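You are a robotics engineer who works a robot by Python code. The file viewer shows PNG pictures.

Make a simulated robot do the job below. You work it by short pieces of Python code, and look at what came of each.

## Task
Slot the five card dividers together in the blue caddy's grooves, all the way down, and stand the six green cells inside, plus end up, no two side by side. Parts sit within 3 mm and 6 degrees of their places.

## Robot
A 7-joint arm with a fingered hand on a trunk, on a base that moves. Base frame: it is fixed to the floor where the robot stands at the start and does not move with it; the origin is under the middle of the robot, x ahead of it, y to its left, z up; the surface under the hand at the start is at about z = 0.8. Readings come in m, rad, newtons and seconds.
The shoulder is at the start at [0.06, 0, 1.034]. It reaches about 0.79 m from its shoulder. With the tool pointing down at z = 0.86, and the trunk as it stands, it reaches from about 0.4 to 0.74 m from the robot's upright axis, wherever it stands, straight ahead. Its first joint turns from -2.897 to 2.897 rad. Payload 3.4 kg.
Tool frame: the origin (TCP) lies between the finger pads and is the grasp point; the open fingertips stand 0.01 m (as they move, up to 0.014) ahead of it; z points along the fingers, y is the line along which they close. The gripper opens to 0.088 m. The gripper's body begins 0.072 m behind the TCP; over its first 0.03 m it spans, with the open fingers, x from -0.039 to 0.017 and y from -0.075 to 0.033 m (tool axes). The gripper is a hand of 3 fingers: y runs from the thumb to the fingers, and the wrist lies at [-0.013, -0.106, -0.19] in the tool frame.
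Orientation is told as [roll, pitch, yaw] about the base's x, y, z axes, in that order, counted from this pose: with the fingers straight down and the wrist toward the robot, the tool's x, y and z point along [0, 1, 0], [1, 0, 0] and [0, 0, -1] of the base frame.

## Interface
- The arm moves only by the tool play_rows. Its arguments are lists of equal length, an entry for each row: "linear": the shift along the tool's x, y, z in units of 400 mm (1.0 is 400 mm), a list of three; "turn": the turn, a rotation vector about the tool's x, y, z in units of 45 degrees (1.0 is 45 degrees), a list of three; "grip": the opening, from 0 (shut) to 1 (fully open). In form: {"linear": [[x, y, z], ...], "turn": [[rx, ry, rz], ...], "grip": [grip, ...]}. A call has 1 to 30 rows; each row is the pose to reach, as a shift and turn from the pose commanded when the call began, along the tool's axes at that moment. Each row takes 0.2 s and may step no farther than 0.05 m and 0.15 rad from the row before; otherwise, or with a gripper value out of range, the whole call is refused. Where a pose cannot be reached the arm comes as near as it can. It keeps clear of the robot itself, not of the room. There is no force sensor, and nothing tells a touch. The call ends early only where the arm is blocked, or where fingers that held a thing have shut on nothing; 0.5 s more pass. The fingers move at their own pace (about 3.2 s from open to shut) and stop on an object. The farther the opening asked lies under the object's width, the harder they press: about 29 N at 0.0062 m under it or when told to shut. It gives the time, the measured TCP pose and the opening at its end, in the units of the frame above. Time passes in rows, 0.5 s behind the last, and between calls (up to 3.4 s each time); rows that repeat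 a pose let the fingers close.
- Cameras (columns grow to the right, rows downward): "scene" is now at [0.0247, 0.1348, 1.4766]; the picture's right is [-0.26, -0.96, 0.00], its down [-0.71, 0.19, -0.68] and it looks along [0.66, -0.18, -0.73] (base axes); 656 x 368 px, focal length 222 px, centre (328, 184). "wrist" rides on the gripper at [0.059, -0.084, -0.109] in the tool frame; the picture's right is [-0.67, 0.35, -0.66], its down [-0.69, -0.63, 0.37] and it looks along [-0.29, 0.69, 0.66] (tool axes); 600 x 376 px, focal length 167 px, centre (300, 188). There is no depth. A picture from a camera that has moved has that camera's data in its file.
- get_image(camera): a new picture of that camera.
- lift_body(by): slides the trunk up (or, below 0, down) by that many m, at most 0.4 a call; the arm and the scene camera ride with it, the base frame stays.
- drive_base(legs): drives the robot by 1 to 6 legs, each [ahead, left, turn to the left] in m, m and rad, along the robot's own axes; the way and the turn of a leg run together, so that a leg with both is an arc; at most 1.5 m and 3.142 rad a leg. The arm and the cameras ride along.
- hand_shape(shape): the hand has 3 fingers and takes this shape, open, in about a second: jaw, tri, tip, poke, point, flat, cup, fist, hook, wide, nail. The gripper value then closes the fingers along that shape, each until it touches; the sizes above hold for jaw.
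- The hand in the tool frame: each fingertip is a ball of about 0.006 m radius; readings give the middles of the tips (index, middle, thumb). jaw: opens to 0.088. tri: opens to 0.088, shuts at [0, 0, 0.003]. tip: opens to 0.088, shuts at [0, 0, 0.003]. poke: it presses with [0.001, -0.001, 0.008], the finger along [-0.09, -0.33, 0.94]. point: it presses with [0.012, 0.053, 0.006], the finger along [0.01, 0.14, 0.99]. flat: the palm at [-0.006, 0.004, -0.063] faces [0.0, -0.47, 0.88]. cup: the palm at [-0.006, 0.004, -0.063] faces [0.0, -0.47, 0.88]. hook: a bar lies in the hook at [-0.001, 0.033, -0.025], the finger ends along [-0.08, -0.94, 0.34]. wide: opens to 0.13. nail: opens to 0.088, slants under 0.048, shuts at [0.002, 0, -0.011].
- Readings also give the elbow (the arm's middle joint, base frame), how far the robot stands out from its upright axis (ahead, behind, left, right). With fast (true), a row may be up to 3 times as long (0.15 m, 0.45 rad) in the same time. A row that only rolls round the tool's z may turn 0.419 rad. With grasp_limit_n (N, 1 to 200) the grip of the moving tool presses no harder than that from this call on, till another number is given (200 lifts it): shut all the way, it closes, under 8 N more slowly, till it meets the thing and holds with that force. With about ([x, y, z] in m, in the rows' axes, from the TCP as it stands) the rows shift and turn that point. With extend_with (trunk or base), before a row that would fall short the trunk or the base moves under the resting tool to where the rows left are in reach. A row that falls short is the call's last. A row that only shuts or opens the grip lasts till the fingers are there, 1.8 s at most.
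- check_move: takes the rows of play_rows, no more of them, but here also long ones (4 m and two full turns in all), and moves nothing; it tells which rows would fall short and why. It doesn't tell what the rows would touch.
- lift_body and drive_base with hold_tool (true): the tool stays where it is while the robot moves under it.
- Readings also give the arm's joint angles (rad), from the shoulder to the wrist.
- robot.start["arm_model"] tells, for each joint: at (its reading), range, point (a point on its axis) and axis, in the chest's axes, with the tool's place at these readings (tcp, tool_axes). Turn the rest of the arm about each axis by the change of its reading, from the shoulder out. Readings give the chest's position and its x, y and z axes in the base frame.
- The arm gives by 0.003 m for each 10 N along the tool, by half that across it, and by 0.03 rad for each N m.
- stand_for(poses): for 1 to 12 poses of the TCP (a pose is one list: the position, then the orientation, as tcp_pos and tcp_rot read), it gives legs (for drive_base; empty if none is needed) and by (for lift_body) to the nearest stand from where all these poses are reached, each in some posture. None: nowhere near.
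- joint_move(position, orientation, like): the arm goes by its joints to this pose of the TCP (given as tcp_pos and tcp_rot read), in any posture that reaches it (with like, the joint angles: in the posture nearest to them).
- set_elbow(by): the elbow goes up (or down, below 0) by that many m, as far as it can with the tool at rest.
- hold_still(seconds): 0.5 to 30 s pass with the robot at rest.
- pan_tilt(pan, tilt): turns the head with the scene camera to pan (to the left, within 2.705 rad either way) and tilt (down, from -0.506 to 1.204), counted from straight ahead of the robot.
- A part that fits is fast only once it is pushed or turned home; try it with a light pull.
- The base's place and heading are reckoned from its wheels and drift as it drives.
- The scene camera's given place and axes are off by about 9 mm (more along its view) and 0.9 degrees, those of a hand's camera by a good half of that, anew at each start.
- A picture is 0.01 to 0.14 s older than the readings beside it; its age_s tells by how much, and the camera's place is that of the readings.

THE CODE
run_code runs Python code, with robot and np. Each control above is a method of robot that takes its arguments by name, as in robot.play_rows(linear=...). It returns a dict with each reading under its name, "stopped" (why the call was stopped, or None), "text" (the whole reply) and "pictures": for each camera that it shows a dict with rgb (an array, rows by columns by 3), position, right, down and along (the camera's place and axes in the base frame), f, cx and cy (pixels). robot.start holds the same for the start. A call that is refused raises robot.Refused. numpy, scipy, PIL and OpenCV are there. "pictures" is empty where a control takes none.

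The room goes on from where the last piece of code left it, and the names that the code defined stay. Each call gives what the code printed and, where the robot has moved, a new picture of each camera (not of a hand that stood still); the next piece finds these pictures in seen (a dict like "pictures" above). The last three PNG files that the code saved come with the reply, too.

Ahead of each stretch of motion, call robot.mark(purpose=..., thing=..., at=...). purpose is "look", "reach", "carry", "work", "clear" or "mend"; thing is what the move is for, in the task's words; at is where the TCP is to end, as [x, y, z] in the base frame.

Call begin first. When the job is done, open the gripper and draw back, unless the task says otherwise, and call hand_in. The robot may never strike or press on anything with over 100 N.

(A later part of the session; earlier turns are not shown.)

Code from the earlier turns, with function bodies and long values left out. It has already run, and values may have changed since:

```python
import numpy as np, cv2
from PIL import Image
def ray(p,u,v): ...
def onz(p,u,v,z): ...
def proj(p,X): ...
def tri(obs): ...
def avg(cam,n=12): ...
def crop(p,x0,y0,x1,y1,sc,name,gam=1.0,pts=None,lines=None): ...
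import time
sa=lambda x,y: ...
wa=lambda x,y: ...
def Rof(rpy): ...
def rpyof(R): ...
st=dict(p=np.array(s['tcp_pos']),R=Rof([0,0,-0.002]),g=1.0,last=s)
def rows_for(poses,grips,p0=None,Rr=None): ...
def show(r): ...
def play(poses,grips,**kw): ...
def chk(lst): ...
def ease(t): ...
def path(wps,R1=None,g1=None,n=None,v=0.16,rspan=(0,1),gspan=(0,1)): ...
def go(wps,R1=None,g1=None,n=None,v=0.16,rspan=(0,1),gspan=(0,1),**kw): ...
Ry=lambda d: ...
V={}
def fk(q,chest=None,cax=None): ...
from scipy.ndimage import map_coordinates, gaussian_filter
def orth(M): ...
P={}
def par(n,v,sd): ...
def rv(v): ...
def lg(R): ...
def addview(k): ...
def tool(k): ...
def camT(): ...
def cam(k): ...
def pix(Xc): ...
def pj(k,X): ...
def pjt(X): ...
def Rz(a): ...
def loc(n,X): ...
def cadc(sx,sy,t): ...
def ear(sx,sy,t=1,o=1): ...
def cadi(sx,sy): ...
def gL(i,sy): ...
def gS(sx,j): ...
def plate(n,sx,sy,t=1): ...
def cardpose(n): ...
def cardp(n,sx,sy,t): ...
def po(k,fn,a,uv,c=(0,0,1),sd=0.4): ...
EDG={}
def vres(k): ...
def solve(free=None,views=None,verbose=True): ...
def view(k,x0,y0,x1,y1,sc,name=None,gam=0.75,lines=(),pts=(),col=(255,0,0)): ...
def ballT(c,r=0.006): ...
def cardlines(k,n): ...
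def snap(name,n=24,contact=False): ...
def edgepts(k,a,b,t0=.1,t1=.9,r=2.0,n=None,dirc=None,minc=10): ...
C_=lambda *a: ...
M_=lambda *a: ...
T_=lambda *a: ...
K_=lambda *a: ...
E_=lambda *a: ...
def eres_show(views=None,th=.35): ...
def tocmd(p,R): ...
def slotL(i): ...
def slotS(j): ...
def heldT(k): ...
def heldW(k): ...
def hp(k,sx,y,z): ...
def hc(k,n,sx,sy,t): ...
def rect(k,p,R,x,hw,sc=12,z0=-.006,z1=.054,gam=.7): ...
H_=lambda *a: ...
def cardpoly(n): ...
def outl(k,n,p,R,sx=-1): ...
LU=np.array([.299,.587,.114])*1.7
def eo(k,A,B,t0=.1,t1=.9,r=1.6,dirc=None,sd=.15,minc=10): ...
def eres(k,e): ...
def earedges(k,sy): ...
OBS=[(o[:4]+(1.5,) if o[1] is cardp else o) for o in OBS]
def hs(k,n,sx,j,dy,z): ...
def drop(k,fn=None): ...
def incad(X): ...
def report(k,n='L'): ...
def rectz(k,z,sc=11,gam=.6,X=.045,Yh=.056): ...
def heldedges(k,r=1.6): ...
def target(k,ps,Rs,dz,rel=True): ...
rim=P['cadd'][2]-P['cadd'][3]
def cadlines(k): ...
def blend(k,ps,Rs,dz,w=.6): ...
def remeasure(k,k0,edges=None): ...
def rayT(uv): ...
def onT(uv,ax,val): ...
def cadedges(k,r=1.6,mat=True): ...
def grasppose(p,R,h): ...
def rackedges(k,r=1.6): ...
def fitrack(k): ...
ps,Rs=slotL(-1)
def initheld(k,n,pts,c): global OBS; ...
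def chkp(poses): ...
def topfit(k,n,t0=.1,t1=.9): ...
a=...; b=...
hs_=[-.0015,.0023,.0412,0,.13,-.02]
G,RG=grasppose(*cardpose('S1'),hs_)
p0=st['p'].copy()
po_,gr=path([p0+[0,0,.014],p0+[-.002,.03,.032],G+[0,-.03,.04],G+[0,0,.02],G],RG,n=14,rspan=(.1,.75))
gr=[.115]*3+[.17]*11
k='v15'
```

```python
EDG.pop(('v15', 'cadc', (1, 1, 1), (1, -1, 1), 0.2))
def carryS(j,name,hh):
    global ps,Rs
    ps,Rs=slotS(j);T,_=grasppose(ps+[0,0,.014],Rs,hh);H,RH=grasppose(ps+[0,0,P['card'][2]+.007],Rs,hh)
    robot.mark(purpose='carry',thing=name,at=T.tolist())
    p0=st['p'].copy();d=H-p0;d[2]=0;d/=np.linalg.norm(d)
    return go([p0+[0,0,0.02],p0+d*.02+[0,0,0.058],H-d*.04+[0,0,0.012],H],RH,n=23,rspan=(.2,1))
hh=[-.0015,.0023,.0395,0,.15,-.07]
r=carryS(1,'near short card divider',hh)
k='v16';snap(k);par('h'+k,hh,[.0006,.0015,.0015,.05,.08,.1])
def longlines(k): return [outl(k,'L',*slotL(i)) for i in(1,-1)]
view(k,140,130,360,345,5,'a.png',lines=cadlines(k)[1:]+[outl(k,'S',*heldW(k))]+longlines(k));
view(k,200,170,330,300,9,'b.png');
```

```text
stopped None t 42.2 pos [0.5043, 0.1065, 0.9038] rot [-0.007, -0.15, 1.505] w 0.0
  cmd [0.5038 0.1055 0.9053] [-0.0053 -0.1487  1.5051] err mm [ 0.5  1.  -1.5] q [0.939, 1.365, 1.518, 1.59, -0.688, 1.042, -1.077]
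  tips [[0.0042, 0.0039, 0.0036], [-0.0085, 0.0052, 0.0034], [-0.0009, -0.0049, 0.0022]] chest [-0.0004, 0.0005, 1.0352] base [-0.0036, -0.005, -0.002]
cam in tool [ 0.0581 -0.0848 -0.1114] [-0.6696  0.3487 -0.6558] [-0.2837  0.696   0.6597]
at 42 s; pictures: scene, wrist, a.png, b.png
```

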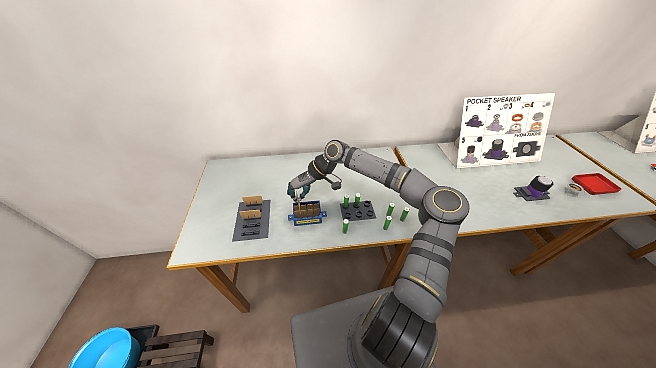

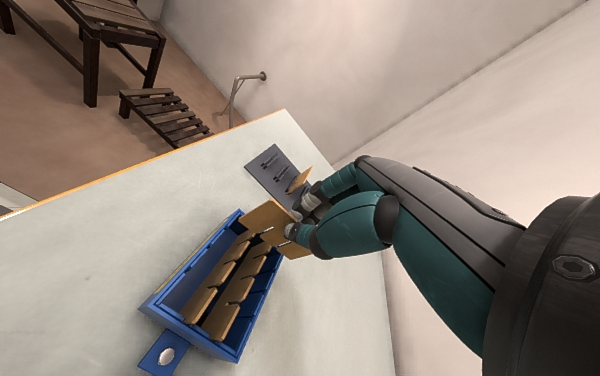

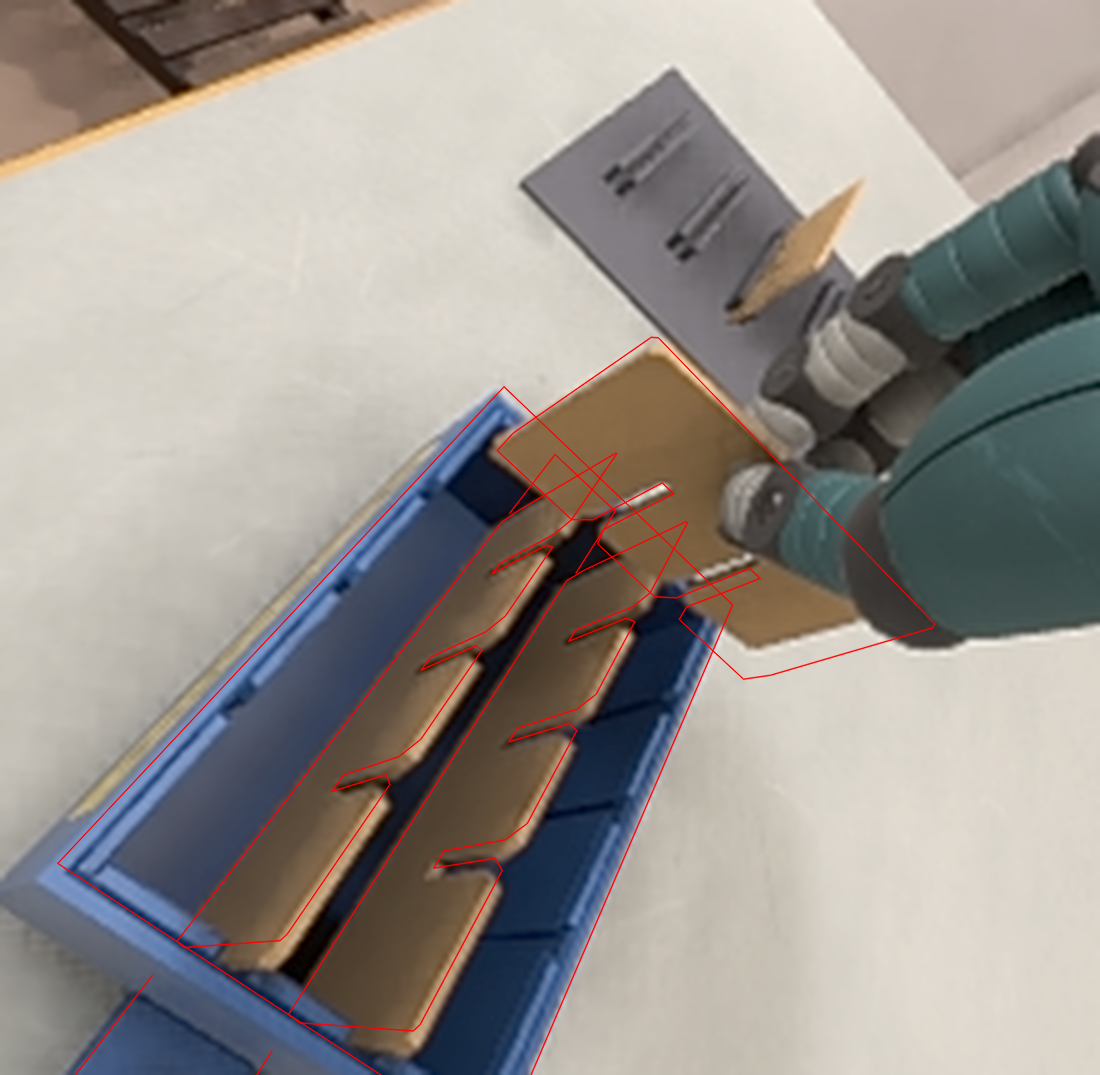

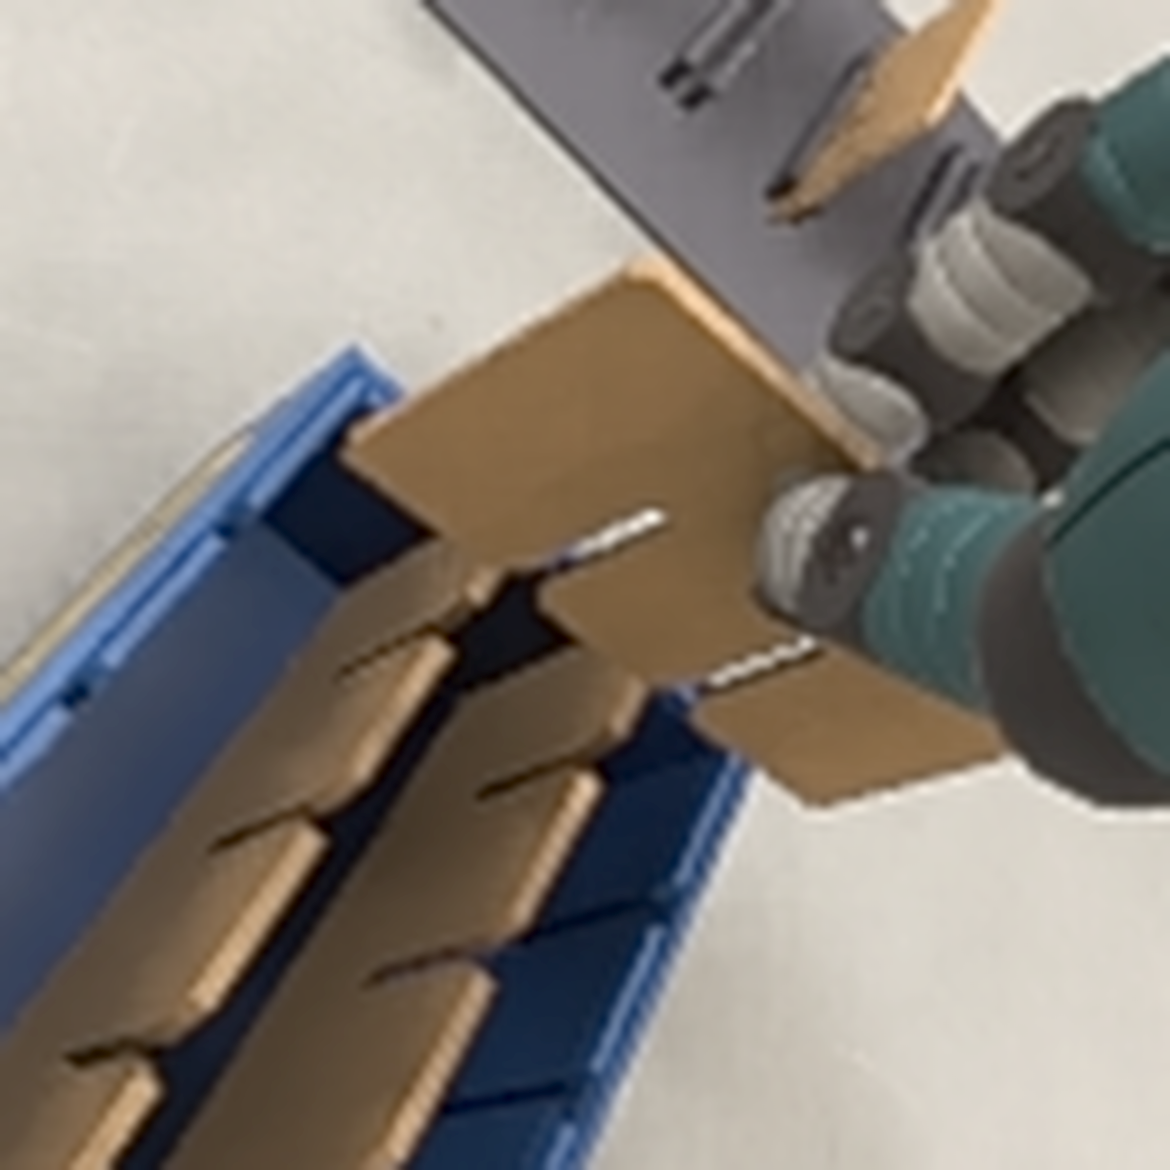

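```python
k='v16';c=(140,130,5);c2=(200,170,9)
po(k,cadc,(-1,1,1),(356,342),c2,.7);po(k,cadc,(-1,-1,1),(35,878),c,1);po(k,plate,('mat',-1,-1,0),(518,185),c,.7);po(k,plate,('mat',-1,1,1),(673,67),c,.7);po(k,cadc,(1,-1,1),(238.5,365),(0,0,1),1.2)
solve(['V'+k],[k],False)
def cadedgesR(k,r=1.6,mat=True):
    drop(k,('cadc','ear','plate'));o=incad(cam(k)[0]);d=P['cadd']
    tn=0 if o[0]<-d[0] else 1;tr=0 if o[1]<-d[1] else 1
    eo(k,C_(1,-1,1),C_(1,1,1),.04,.45,r=r);eo(k,C_(-1,-1,tn),C_(-1,1,tn),.01,.09,r=r,sd=.25);eo(k,C_(-1,-1,tr),C_(1,-1,tr),.03,.3,r=r);eo(k,C_(-1,-1,tr),C_(1,-1,tr),.7,.97,r=r)
    if tr==0:eo(k,C_(1,-1,0),C_(1,-1,1),.15,.9,r=r)
    if tn==0:eo(k,C_(-1,1,0),C_(-1,1,1),.3,.9,r=r)
    eo(k,E_(-1,-1,0),E_(-1,-1,0,0),r=r);eo(k,E_(1,-1,1),E_(1,-1,1,0),r=r);eo(k,E_(-1,-1,0),E_(1,-1,0),r=r)
    if mat: eo(k,M_(-1,-1,0),M_(1,-1,0),.03,.3,r=r);eo(k,M_(-1,-1,1),M_(-1,1,1),.05,.95,r=r);eo(k,M_(-1,1,1),M_(1,1,1),.03,.3,r=r)
def heldedgesS(k,r=1.6):
    drop(k,('hc','hs'))
    for a,b in((.05,.25),(.76,.95)):eo(k,H_(k,'S',-1,1,0),H_(k,'S',-1,-1,0),a,b,r=r)
    eo(k,H_(k,'S',-1,1,1),H_(k,'S',-1,-1,1),.04,.4,r=1.2,sd=.2,minc=6)
    eo(k,H_(k,'S',1,1,0),H_(k,'S',1,1,1),.35,.93,r=r);eo(k,H_(k,'S',-1,-1,0),H_(k,'S',-1,-1,1),.2,.55,r=r)
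for r_ in(2.2,1.3):cadedgesR(k,r_);solve(['V'+k],[k],False)
initheld(k,'S',[((0,1,1),(640,262)),((-1,.97,0),(338,452)),((-1,-.97,0),(812,810))],c2)
for r_ in(2,1.3):heldedgesS(k,r_);solve(['h'+k],[k],False)
po(k,hs,(k,'S',0,.5,0,.0245),(660,513),c2,1.0)
for kk in('v10','v12','v13','v14','v15'):V[kk]['contact']=False
t=time.time();solve(verbose=False);print(time.time()-t)
for n in('cam','K','zt','cad','card','cadd','off','h'+k,'V'+k):print(n,P[n])
eres_show([k],.3);report(k,'S');print(tool(k)[0]-V[k]['cp'])
view(k,130,140,350,376,5,'a.png',lines=cadlines(k)[1:]+[outl(k,'S',*heldW(k))]+longlines(k));
view(k,230,190,320,270,12,'b.png',lines=[outl(k,'S',*heldW(k)),outl(k,'S',*heldW(k),1)]);
```

```text
init [-0.0015  0.0022  0.0387  0.0341  0.1073  0.0479]
20.13684844970703
cam [ 0.0005  0.0093  0.0038 -0.0018 -0.001   0.0038]
K [166.738  300.1413 188.0296  -0.0005]
zt [0.8013]
cad [ 0.5028  0.0815 -0.1351]
card [0.0462 0.0349 0.0485 0.0011]
cadd [0.0384 0.0497 0.0381 0.0047 0.0226 0.0053 0.0119 0.022  0.0029]
off [-0.0002  0.0004 -0.0008  0.0003 -0.0003  0.0029]
hv16 [-0.0008  0.0029  0.0388  0.0514  0.1294  0.0653]
Vv16 [0.0001 0.0005 0.0011 0.0012 0.0005 0.001 ]
bottom [array([-35.2,  21.4,  62.9]), array([34. , 31. , 60.2])]
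top [array([-33.1,  20.5, 111.3]), array([ 36. ,  30.2, 108.6])]
[ 0.0006  0.0015 -0.0004]
at 42 s; pictures: a.png, b.png
```

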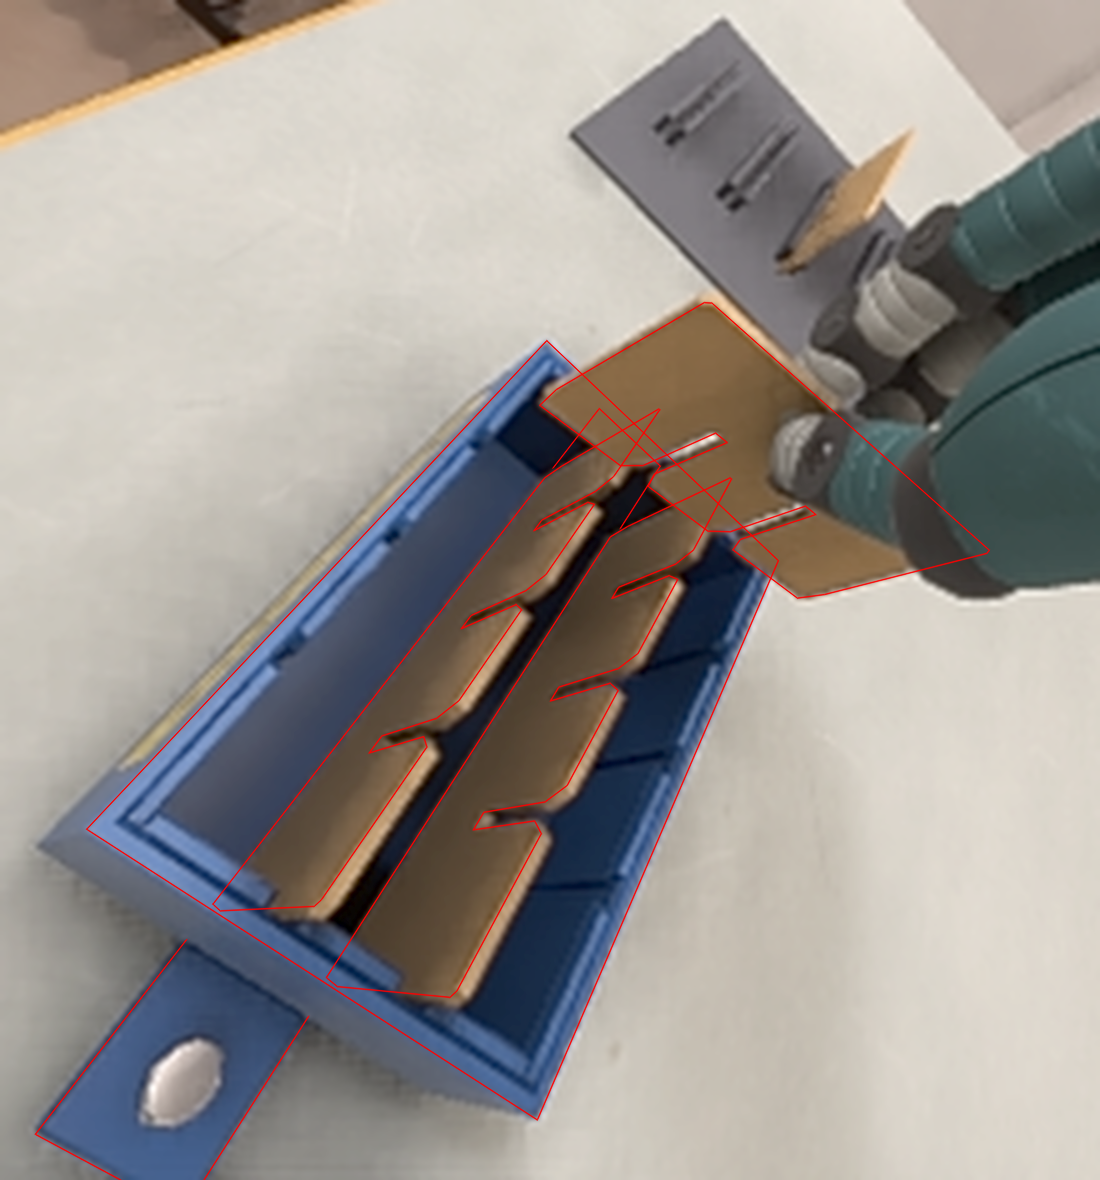

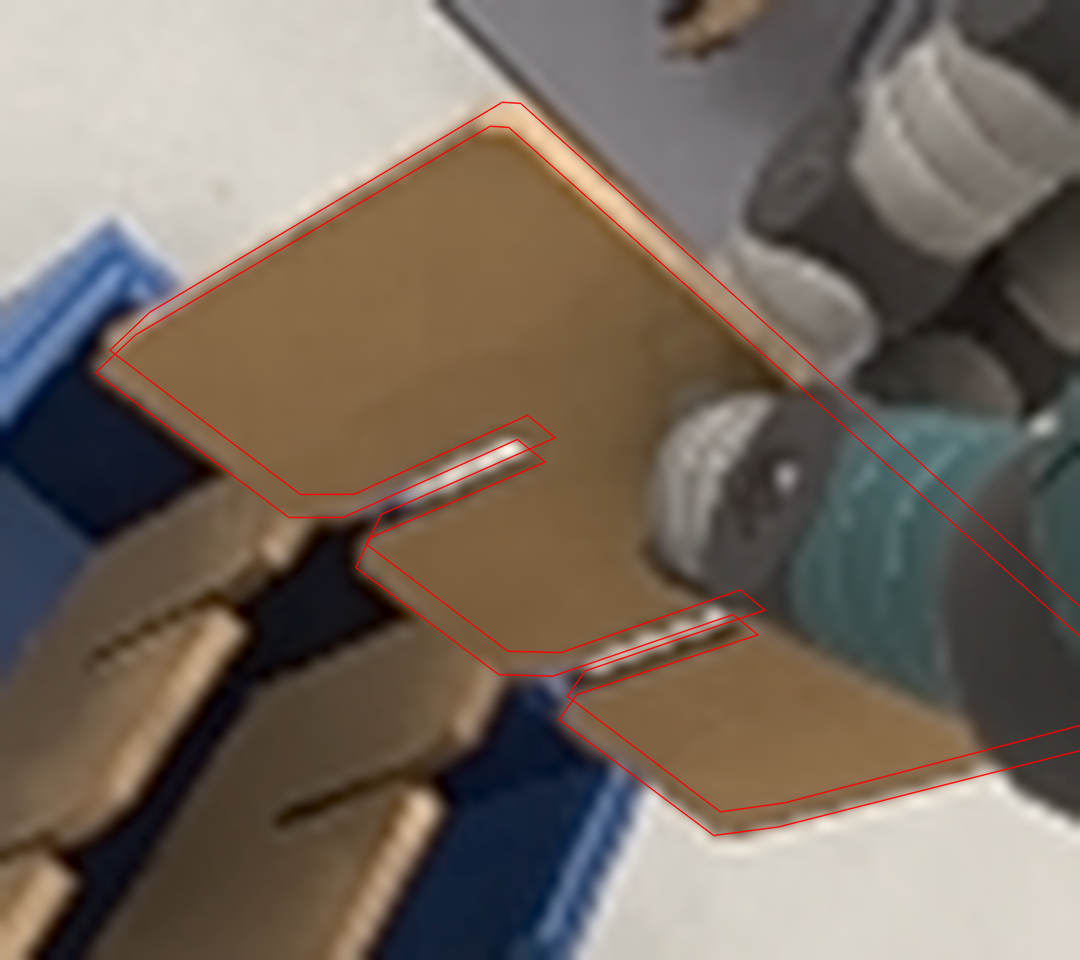

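```python
def ro(k,A,B,t0=0,t1=1,r=1.5,sd=.12,minc=15):
    a,b=pj(k,[A[0](*A[1:]),B[0](*B[1:])]);L=np.linalg.norm(b-a);t=(b-a)/L;nn=np.array([-t[1],t[0]])
    Y=V[k]['rgbf']@LU/1.7;s_=np.arange(-4,4.01,.1);X=[];key=(k,A[0].__name__,A[1:],B[1:],'r',t0)
    for u in np.linspace(t0,t1,max(6,int(2*L*(t1-t0)))):
        c=a+(b-a)*u;pr=0
        for dt in(-.7,0,.7):
            q=c+dt*t+s_[:,None]*nn-.5;pr=pr+map_coordinates(Y,[q[:,1],q[:,0]],order=1)/3
        d=pr-np.median(pr[abs(s_)>2.5]);i=np.argmax(abs(d)*(abs(s_)<=r))
        if abs(d[i])<minc:continue
        w_=np.clip(d/d[i]-.25,0,None)*(abs(s_-s_[i])<1.3);X.append((u*L,w_@s_/w_.sum()))
    if len(X)<5:print('none',key);return
    x,y=np.array(X).T;m=np.ones(len(x),bool)
    for it in range(3):
        co=np.polyfit(x[m],y[m],1);e=abs(y-np.polyval(co,x));m=e<=max(.3,2.2*np.median(e))
    xs=np.percentile(x[m],[15,85]);EDG[key]=(A,B,a+xs[:,None]*t+np.polyval(co,xs)[:,None]*nn,sd*1.5,0)
def heldedgesS(k,r=1.6):
    drop(k,('hc','hs'))
    for a,b in((.05,.2),(.41,.49),(.76,.95)):eo(k,H_(k,'S',-1,1,0),H_(k,'S',-1,-1,0),a,b,r=r)
    eo(k,H_(k,'S',-1,1,1),H_(k,'S',-1,-1,1),.04,.4,r=1.2,sd=.2,minc=6)
    eo(k,H_(k,'S',1,1,0),H_(k,'S',1,1,1),.35,.93,r=r);eo(k,H_(k,'S',-1,-1,0),H_(k,'S',-1,-1,1),.2,.55,r=r)
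    for j in(.5,-.5):ro(k,(hs,k,'S',0,j,0,.008),(hs,k,'S',0,j,0,.021),r=r)
k='v16';OBS=[o for o in OBS if not(o[0]==k and o[1] is hs)]
heldedgesS(k,1.4);solve(['h'+k],[k]);eres_show([k],.15);report(k,'S')
view(k,230,190,320,270,12,'b.png',lines=[outl(k,'S',*heldW(k)),outl(k,'S',*heldW(k),1)]);
crop(V['v16s'],280,178,335,230,18,'a.png',.7)
```

```text
cost 21.326307506664747 90
hv16 [-0.0008  0.0029  0.039   0.0537  0.1284  0.0653] +- [0.0005 0.0002 0.0006 0.0058 0.0049 0.0047]
('v16', 'cadc', (-1, -1, 0), (-1, 1, 0), 0.01) [ 0.15 -0.03]
('v16', 'cadc', (-1, -1, 0), (1, -1, 0), 0.03) [0.02 0.27]
('v16', 'hc', ('v16', 'S', -1, 1, 0), ('v16', 'S', -1, -1, 0), 0.41) [-0.61  0.14]
('v16', 'hc', ('v16', 'S', -1, 1, 0), ('v16', 'S', -1, -1, 0), 0.76) [ 0.3  -0.13]
('v16', 'hs', ('v16', 'S', 0, -0.5, 0, 0.008), ('v16', 'S', 0, -0.5, 0, 0.021), 'r', 0) [ 0.04 -0.17]
bottom [array([-35.2,  21.4,  62.9]), array([33.9, 31.1, 60. ])]
top [array([-33.1,  20.6, 111.3]), array([ 36. ,  30.2, 108.4])]
at 42 s; pictures: b.png, a.png
```

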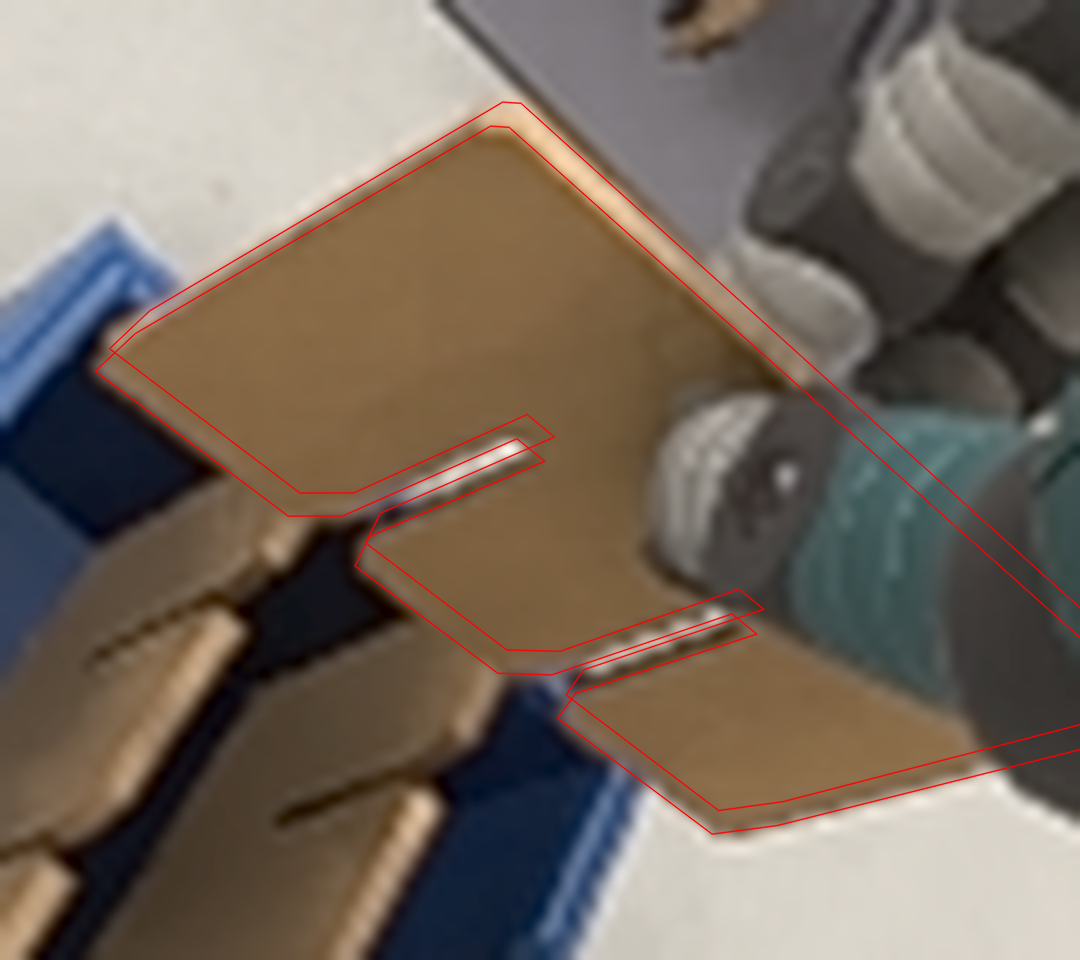

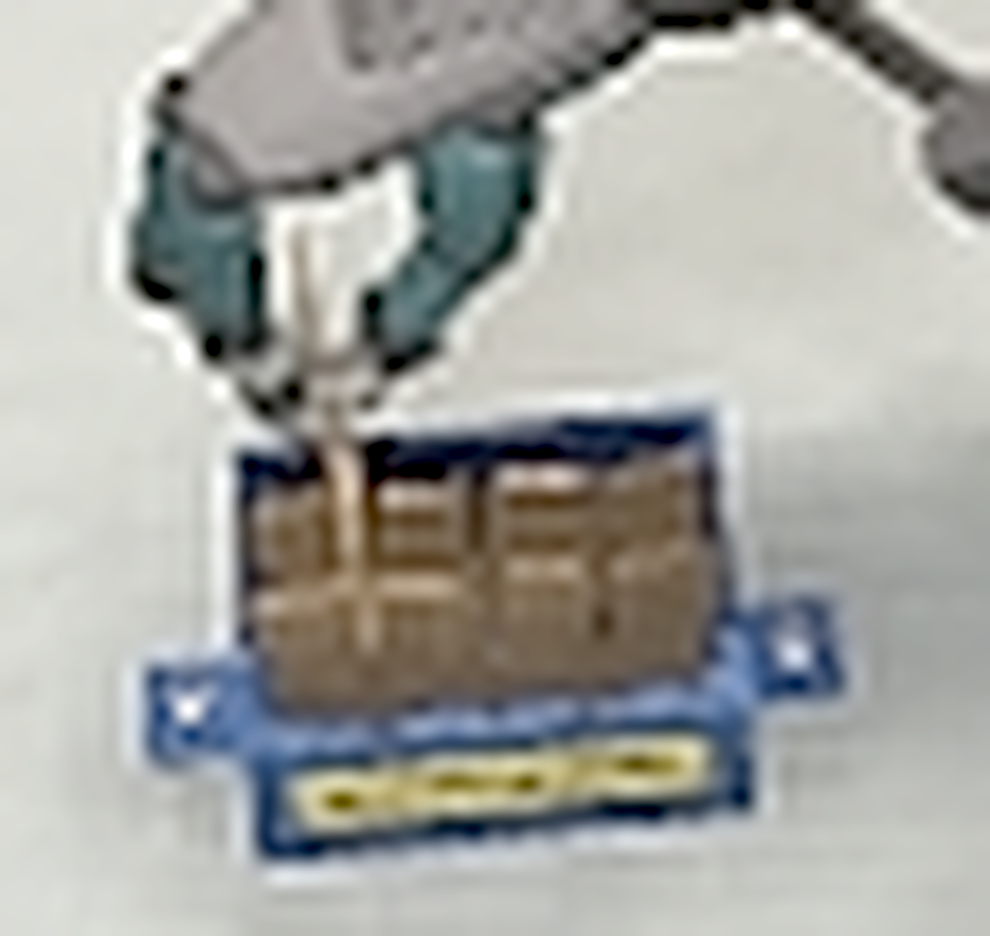

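```python
ps,Rs=slotS(1);CH=P['card'][2]
H,RH=blend('v16',ps,Rs,CH+.001,.75);print(H,rpyof(RH))
r=go([H],RH,n=4,rspan=(0,.8))
def remS(k,k0,fit=True):
    w=snap(k,contact=True);par('h'+k,P['h'+k0],[.0004,.0005,.0006,.01,.02,.02])
    for r_ in(2.5,1.3):
        cadedgesR(k,r_)
        if fit:heldedgesS(k,min(r_,1.8))
        solve(['V'+k,'h'+k],[k],False)
    print(P['V'+k],P['h'+k],tool(k)[0]-V[k]['cp']);eres_show([k],.4);report(k,'S')
    a=view(k,210,180,330,300,6,lines=cadlines(k)[1:2]+[outl(k,'S',*heldW(k))]);b=view(k,210,180,330,300,6)
    Image.fromarray(np.hstack([a,b])).save('a.png')
remS('v17','v16')
```

```text
[0.5025 0.1035 0.898 ] [-0.049  -0.128   1.3721]
stopped None t 43.7 pos [0.5041, 0.103, 0.8973] rot [-0.05, -0.13, 1.375] w 0.0
  cmd [0.5025 0.1035 0.898 ] [-0.049  -0.128   1.3721] err mm [ 1.6 -0.5 -0.7] q [1.016, 1.325, 1.497, 1.73, -0.77, 0.874, -0.934]
  tips [[0.0051, 0.0052, 0.0027], [-0.0094, 0.0044, 0.0018], [-0.0006, -0.0035, 0.0026]] chest [-0.0004, 0.0005, 1.0356] base [-0.0036, -0.005, -0.002]
cam in tool [ 0.0586 -0.0838 -0.1086] [-0.67    0.3495 -0.6548] [-0.2835  0.6948  0.661 ]
none ('v17', 'hc', ('v17', 'S', -1, 1, 0), ('v17', 'S', -1, -1, 0), 0.05)
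none ('v17', 'hc', ('v17', 'S', -1, -1, 0), ('v17', 'S', -1, -1, 1), 0.2)
none ('v17', 'hs', ('v17', 'S', 0, -0.5, 0, 0.008), ('v17', 'S', 0, -0.5, 0, 0.021), 'r', 0)
none ('v17', 'hc', ('v17', 'S', -1, 1, 0), ('v17', 'S', -1, -1, 0), 0.41)
[-0.0002  0.0005 -0.0011  0.0013  0.0007  0.0013] [-0.0007  0.0027  0.0386 -0.0163  0.1252 -0.0445] [ 0.0014  0.     -0.0018]
('v17', 'hs', ('v17', 'S', 0, 0.5, 0, 0.008), ('v17', 'S', 0, 0.5, 0, 0.021), 'r', 0) [-0.02  0.46]
('v17', 'hs', ('v17', 'S', 0, -0.5, 0, 0.008), ('v17', 'S', 0, -0.5, 0, 0.021), 'r', 0) [0.61 0.04]
bottom [array([-31.3,  25.3,  51.4]), array([38. , 17.5, 55.7])]
top [array([-34.3,  25.2,  99.7]), array([ 34.9,  17.5, 104. ])]
at 44 s; pictures: scene, wrist, a.png
```

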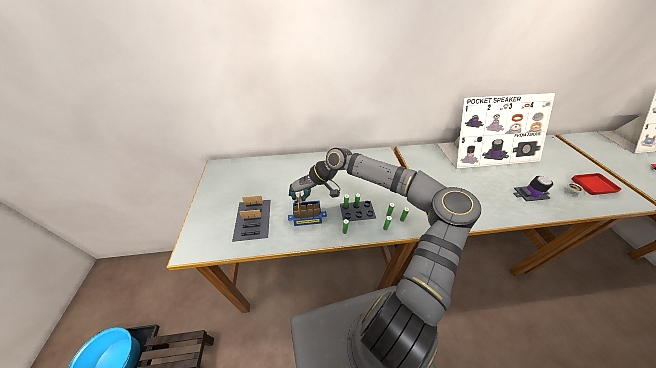

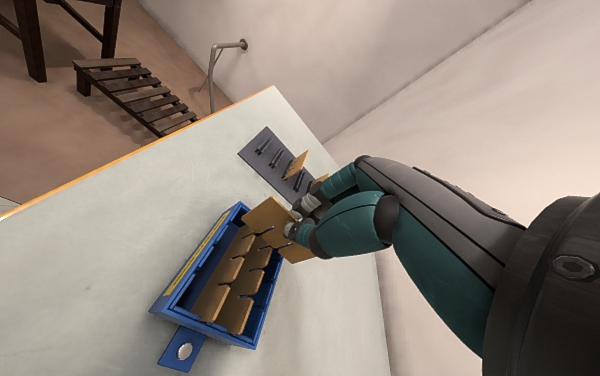

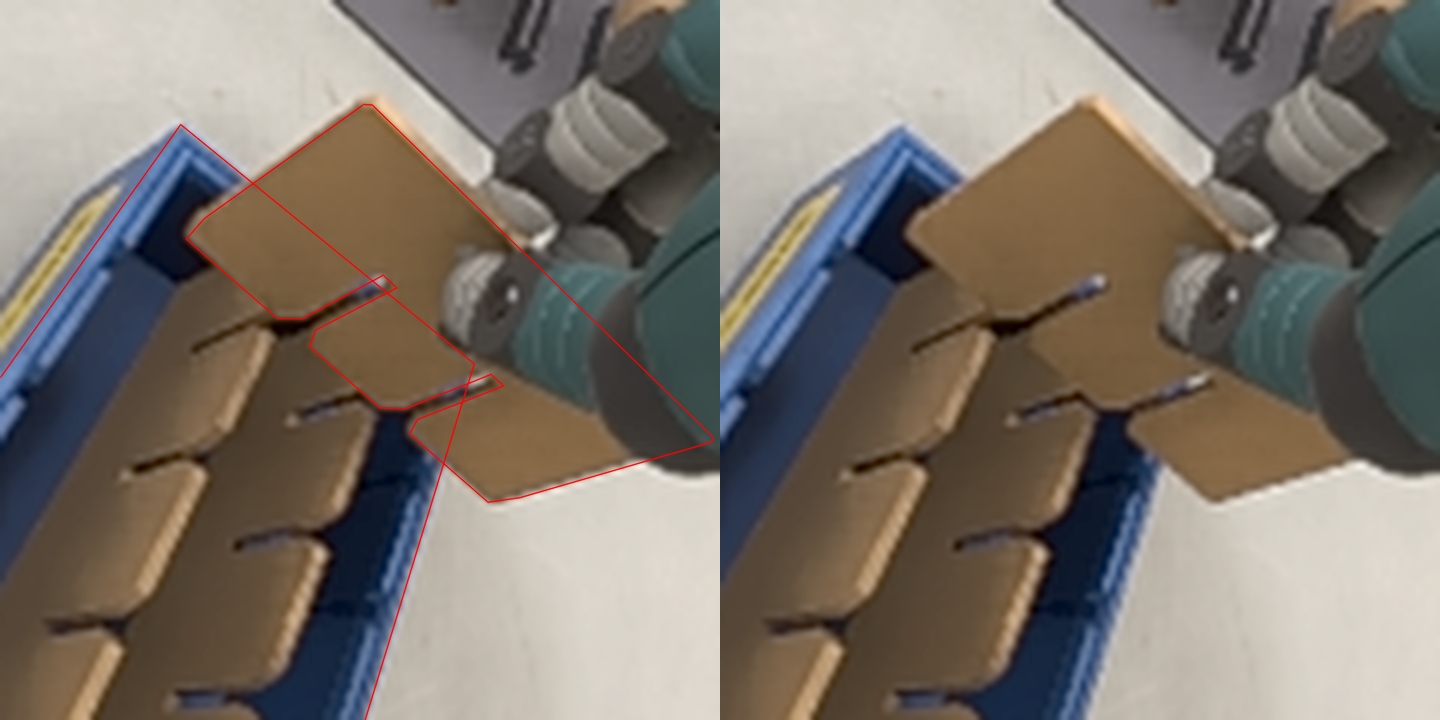

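```python
remS('v18','v17')
d=np.abs(V['v18']['rgbf']-V['v17']['rgbf']).mean(2);print(d[190:270,230:330].max(),d[190:270,230:330].mean())
Image.fromarray(np.hstack([view(k,255,170,345,275,5) for k in('v15','v16','v18')])).save('b.png')
```

```text
cam in tool [ 0.0586 -0.0838 -0.1086] [-0.67    0.3495 -0.6548] [-0.2835  0.6948  0.661 ]
[-0.0002  0.0005 -0.0011  0.0013  0.0006  0.0013] [-0.0006  0.0026  0.0387 -0.0225  0.1254 -0.0487] [ 0.0014  0.     -0.0018]
('v18', 'hc', ('v18', 'S', -1, 1, 0), ('v18', 'S', -1, -1, 0), 0.76) [ 0.41 -0.02]
('v18', 'hs', ('v18', 'S', 0, -0.5, 0, 0.008), ('v18', 'S', 0, -0.5, 0, 0.021), 'r', 0) [0.56 0.01]
bottom [array([-31.1,  25.5,  51.1]), array([38.1, 17.4, 55.8])]
top [array([-34.4,  25.5,  99.5]), array([ 34.8,  17.4, 104.2])]
1.4583333333333333 0.37212152777777774
at 44 s; pictures: a.png, b.png
```

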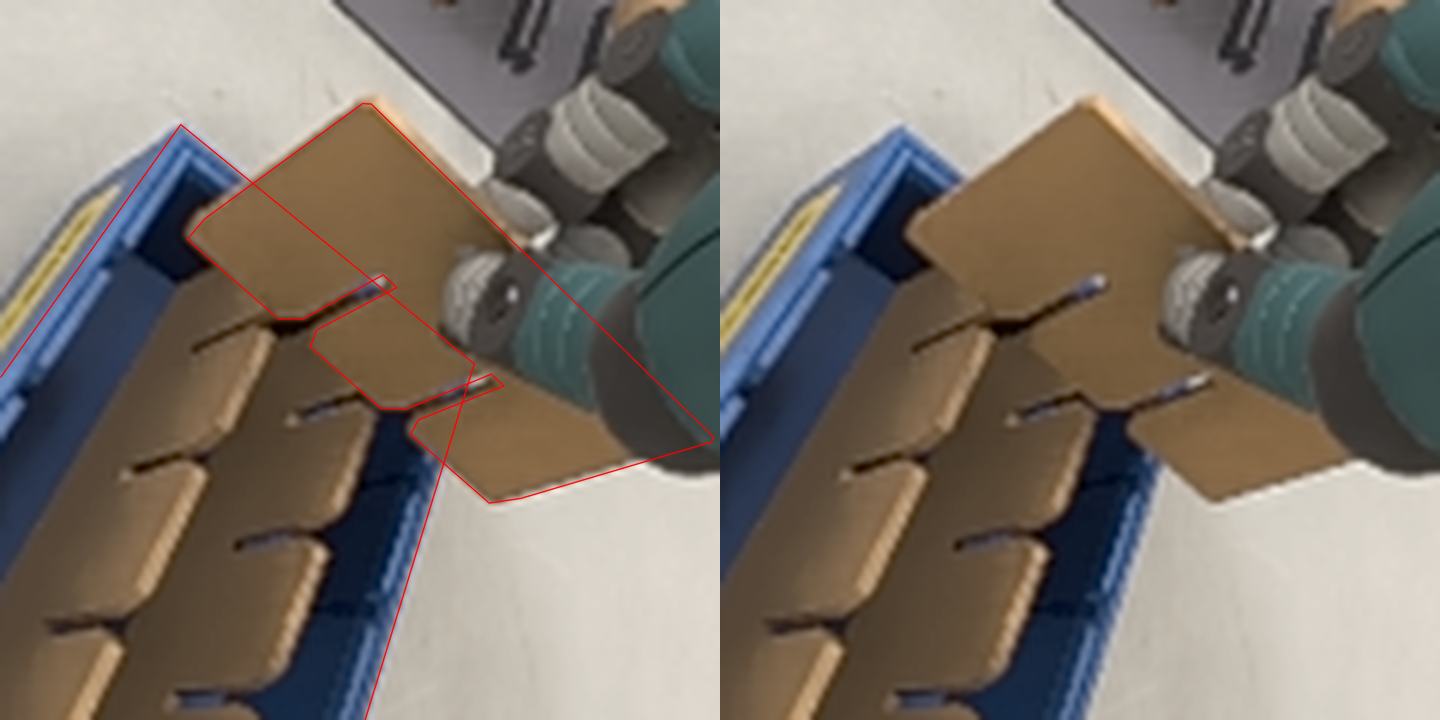

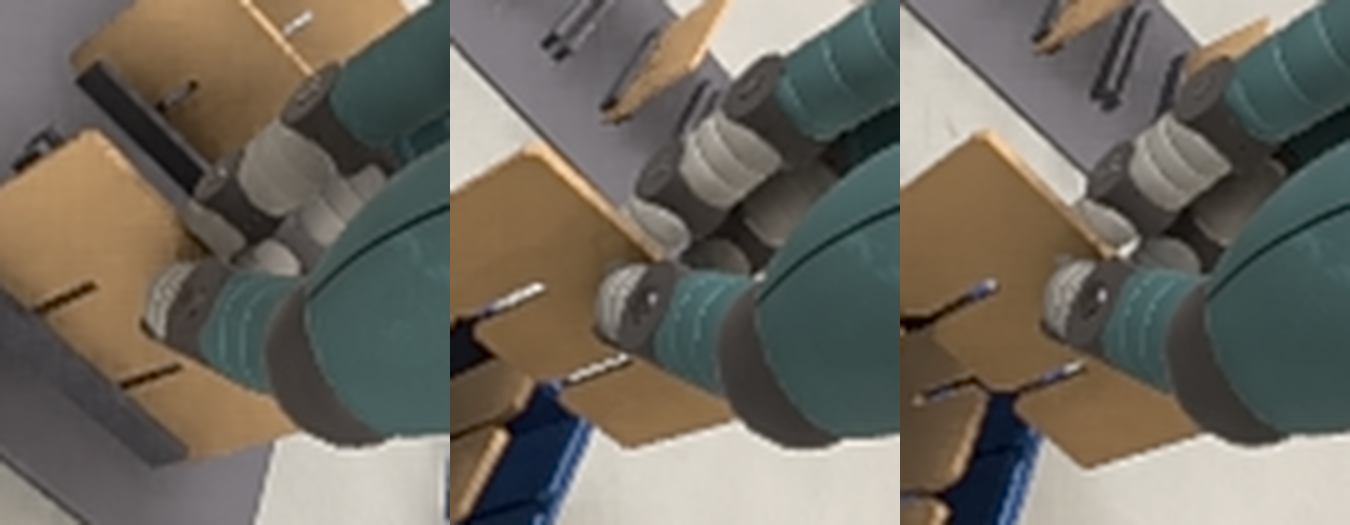

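```python
P['hv18']=.85*P['hv18']+.15*P['hv16']
H,RH=blend('v18',ps,Rs,CH-.003,.85);print(H,rpyof(RH))
r=go([H+[0,0,.003],H],RH,n=5,rspan=(0,.6))
remS('v19','v18')
```

```text
[0.5021 0.1044 0.8949] [ 0.0095 -0.1233  1.4628]
stopped None t 45.0 pos [0.5021, 0.1034, 0.8937] rot [0.007, -0.122, 1.466] w 0.0
  cmd [0.5021 0.1044 0.8949] [ 0.0095 -0.1233  1.4628] err mm [-0.  -1.  -1.2] q [0.948, 1.363, 1.501, 1.618, -0.724, 1.012, -1.021]
  tips [[0.0038, 0.005, 0.0031], [-0.0085, 0.0033, 0.003], [-0.0006, -0.0035, 0.0026]] chest [-0.0004, 0.0005, 1.0356] base [-0.0036, -0.005, -0.002]
cam in tool [ 0.0583 -0.0832 -0.1112] [-0.6719  0.3466 -0.6546] [-0.2847  0.6952  0.6602]
[ 0.0009  0.0012  0.0006  0.0008  0.0007 -0.0001] [-0.0007  0.0027  0.0389 -0.0023  0.1228 -0.0754] [ 0.0008  0.0002 -0.0006]
('v19', 'hc', ('v19', 'S', -1, -1, 0), ('v19', 'S', -1, -1, 1), 0.2) [-0.48 -0.49]
bottom [array([-35.6,  24. ,  51.3]), array([34.2, 20.9, 50.6])]
top [array([-35.1,  24. ,  99.8]), array([34.7, 20.9, 99.1])]
at 45 s; pictures: scene, wrist, a.png
```

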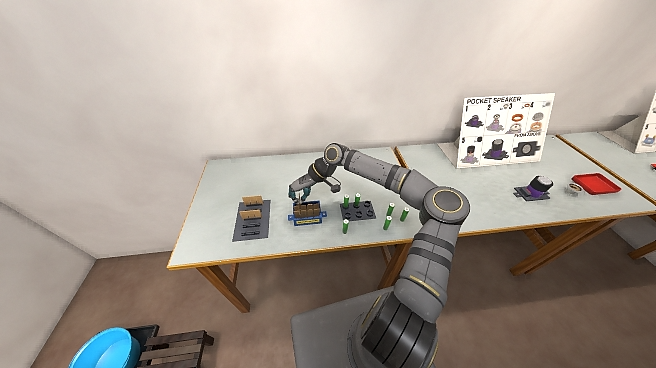

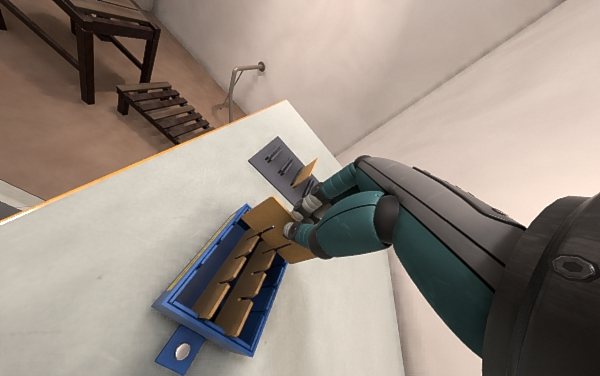

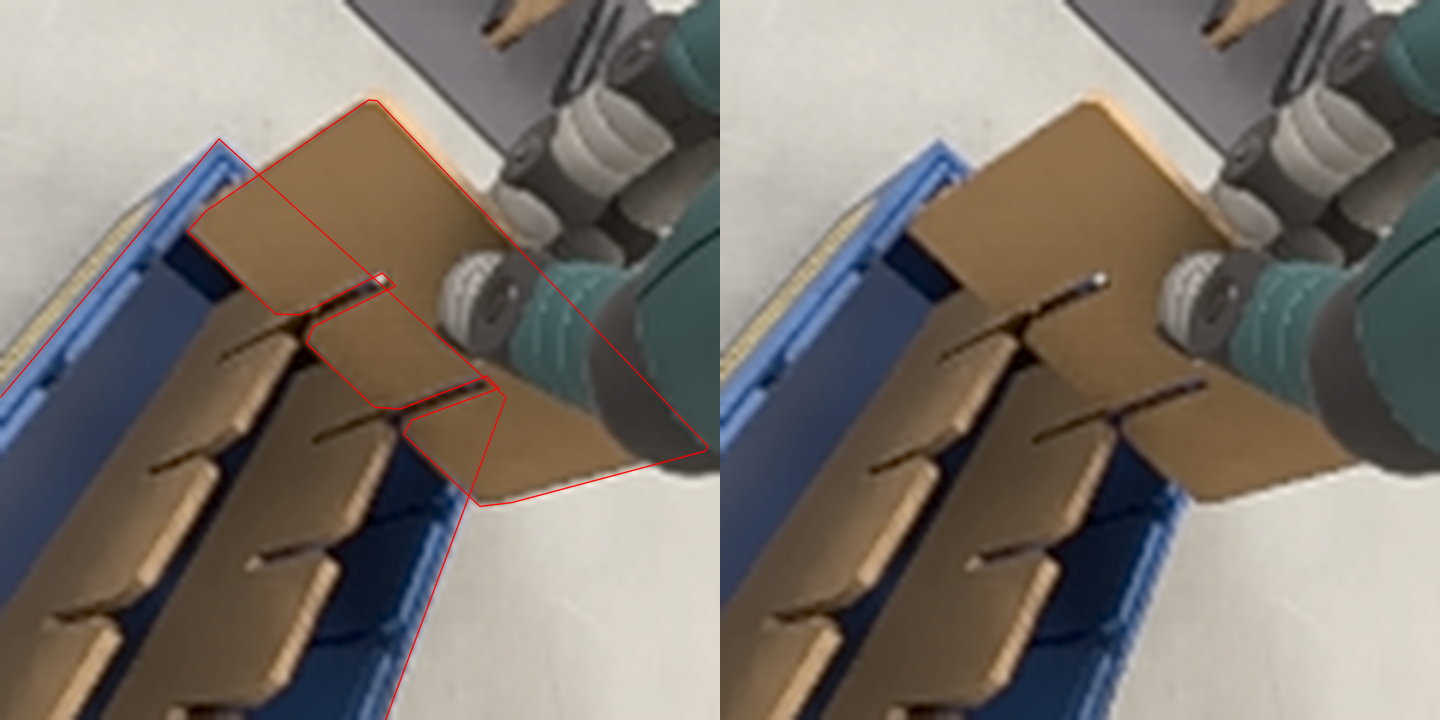

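```python
P['hv19']=.7*P['hv19']+.3*P['hv18']
H,RH=blend('v19',ps,Rs,rim-.006,.85);print(H,rpyof(RH))
r=go([np.r_[H[:2],st['p'][2]-.003],H],RH,n=7,rspan=(0,.45))
remS('v20','v19')
```

```text
[0.5026 0.1043 0.8758] [ 0.0025 -0.1243  1.495 ]
stopped None t 46.7 pos [0.5035, 0.1023, 0.8781] rot [0.001, -0.122, 1.498] w 0.0
  cmd [0.5026 0.1043 0.8758] [ 0.0025 -0.1243  1.495 ] err mm [ 0.9 -2.   2.3] q [0.935, 1.395, 1.477, 1.602, -0.735, 1.014, -1.075]
  tips [[0.0058, 0.0039, 0.003], [-0.0046, 0.0042, 0.0019], [0.0, -0.005, 0.0024]] chest [0.0002, -0.0002, 1.0355] base [-0.0035, -0.005, -0.002]
cam in tool [ 0.0579 -0.0841 -0.1096] [-0.6685  0.3484 -0.657 ] [-0.2847  0.6961  0.659 ]
none ('v20', 'hc', ('v20', 'S', -1, 1, 0), ('v20', 'S', -1, -1, 0), 0.41)
none ('v20', 'hc', ('v20', 'S', -1, -1, 0), ('v20', 'S', -1, -1, 1), 0.2)
none ('v20', 'hc', ('v20', 'S', -1, 1, 0), ('v20', 'S', -1, -1, 0), 0.41)
none ('v20', 'hc', ('v20', 'S', -1, -1, 0), ('v20', 'S', -1, -1, 1), 0.2)
[ 0.0004  0.0008  0.0003  0.0019 -0.0008  0.0008] [-0.0008  0.0021  0.039   0.0184  0.0799 -0.0407] [ 0.0013 -0.0012  0.0025]
('v20', 'hc', ('v20', 'S', 1, 1, 0), ('v20', 'S', 1, 1, 1), 0.35) [-0.84  0.3 ]
('v20', 'hs', ('v20', 'S', 0, 0.5, 0, 0.008), ('v20', 'S', 0, 0.5, 0, 0.021), 'r', 0) [-0.49  0.33]
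bottom [array([-35.6,  22.1,  35.7]), array([34.3, 23.8, 34.2])]
top [array([-34.4,  20. ,  84.1]), array([35.4, 21.7, 82.6])]
at 47 s; pictures: scene, wrist, a.png
```

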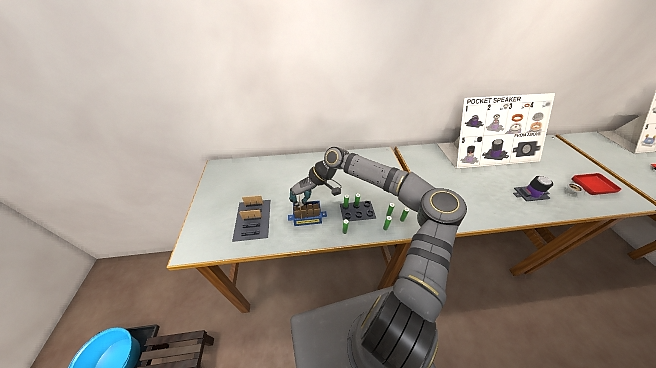

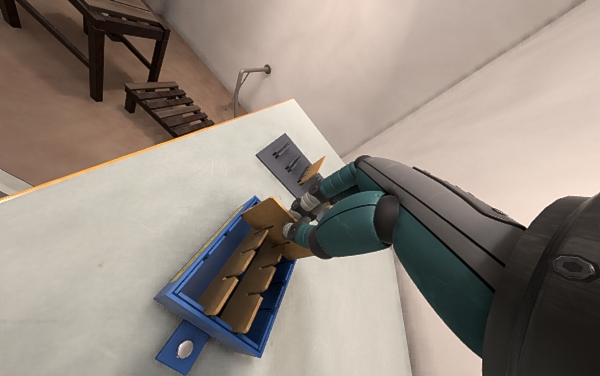

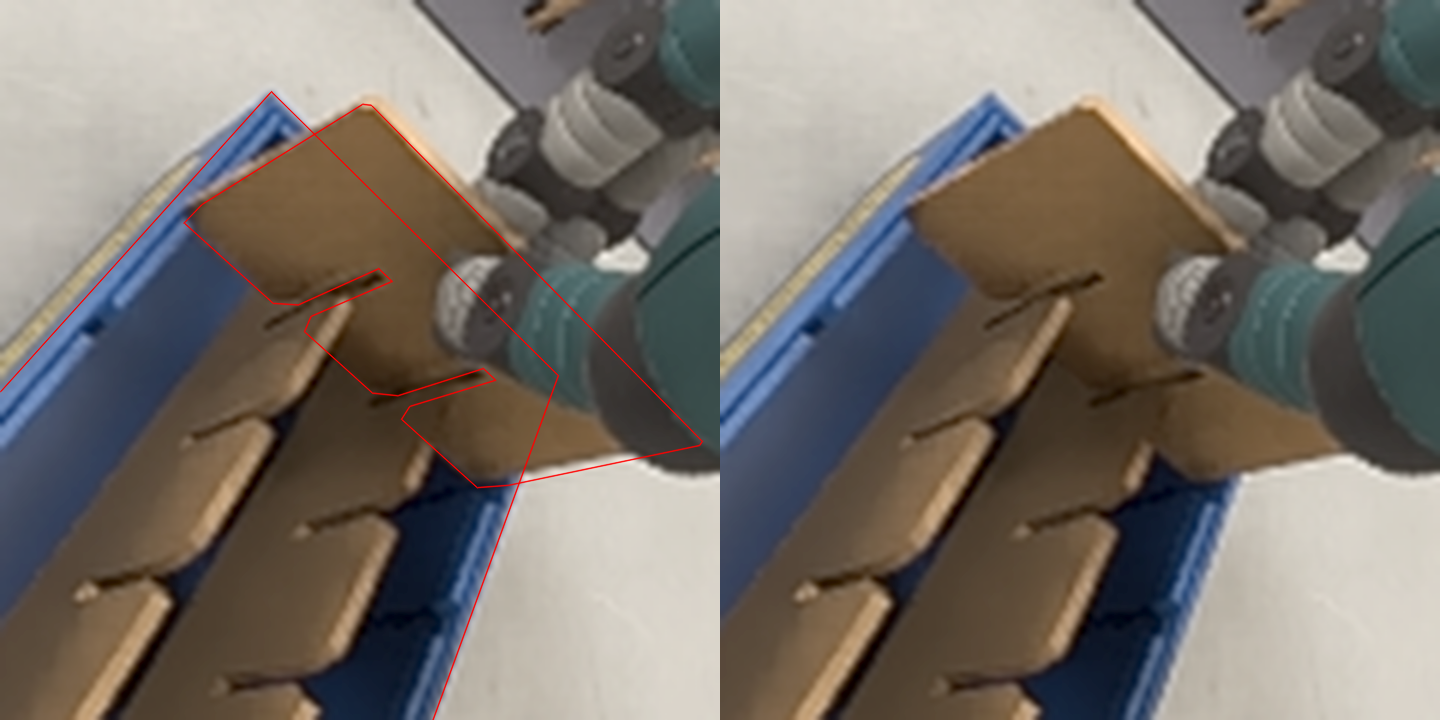

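```python
k='v20'
par('h'+k,P['hv19'],[.0007,.001,.002,.05,.1,.05])
initheld(k,'S',[((0,1,1),(1092-720,98)),((-1,.97,0),(906-720,212)),((-1,-.97,0),(1195-720,483))],(210,180,6))
for r_ in(1.8,1.3):
    heldedgesS(k,r_)
    for key in list(EDG):
        if key[0]==k and (key[1]=='hs' or key[-1]==.41):EDG.pop(key)
    solve(['h'+k],[k])
eres_show([k],.3);report(k,'S')
def mouths(k):
    d=P['cadd'];L=[]
    for sx in(1,-1):
        for j in(1,0,-1):
            y=j*d[4];L.append(pj(k,loc('cad',[[sx*.033,y-.0029,d[2]],[sx*.0357,y-.0029,d[2]],[sx*.0357,y+.0029,d[2]],[sx*.033,y+.0029,d[2]]])))
    return L
view(k,228,188,318,272,14,'a.png',gam=.6)
view(k,228,188,318,272,14,'b.png',gam=.6,lines=[outl(k,'S',*heldW(k))]+mouths(k));
crop(V['v20s'],280,178,335,230,18,'c.png',.7)
```

```text
init [-0.0018  0.0018  0.0378  0.0359  0.0685 -0.032 ]
none ('v20', 'hc', ('v20', 'S', -1, 1, 0), ('v20', 'S', -1, -1, 0), 0.41)
cost 12.479054481976927 68
hv20 [-0.0008  0.002   0.0393  0.0525  0.0752 -0.0236] +- [0.0005 0.0003 0.0007 0.0093 0.0058 0.0057]
none ('v20', 'hc', ('v20', 'S', -1, 1, 0), ('v20', 'S', -1, -1, 0), 0.41)
cost 12.687255907059779 68
hv20 [-0.0008  0.002   0.0393  0.0523  0.0738 -0.0251] +- [0.0005 0.0003 0.0007 0.009  0.0059 0.0057]
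bottom [array([-36.9,  21.7,  36.6]), array([32.7, 24.7, 32.8])]
top [array([-34.2,  19.4,  84.9]), array([35.5, 22.4, 81.1])]
at 47 s; pictures: a.png, b.png, c.png
```

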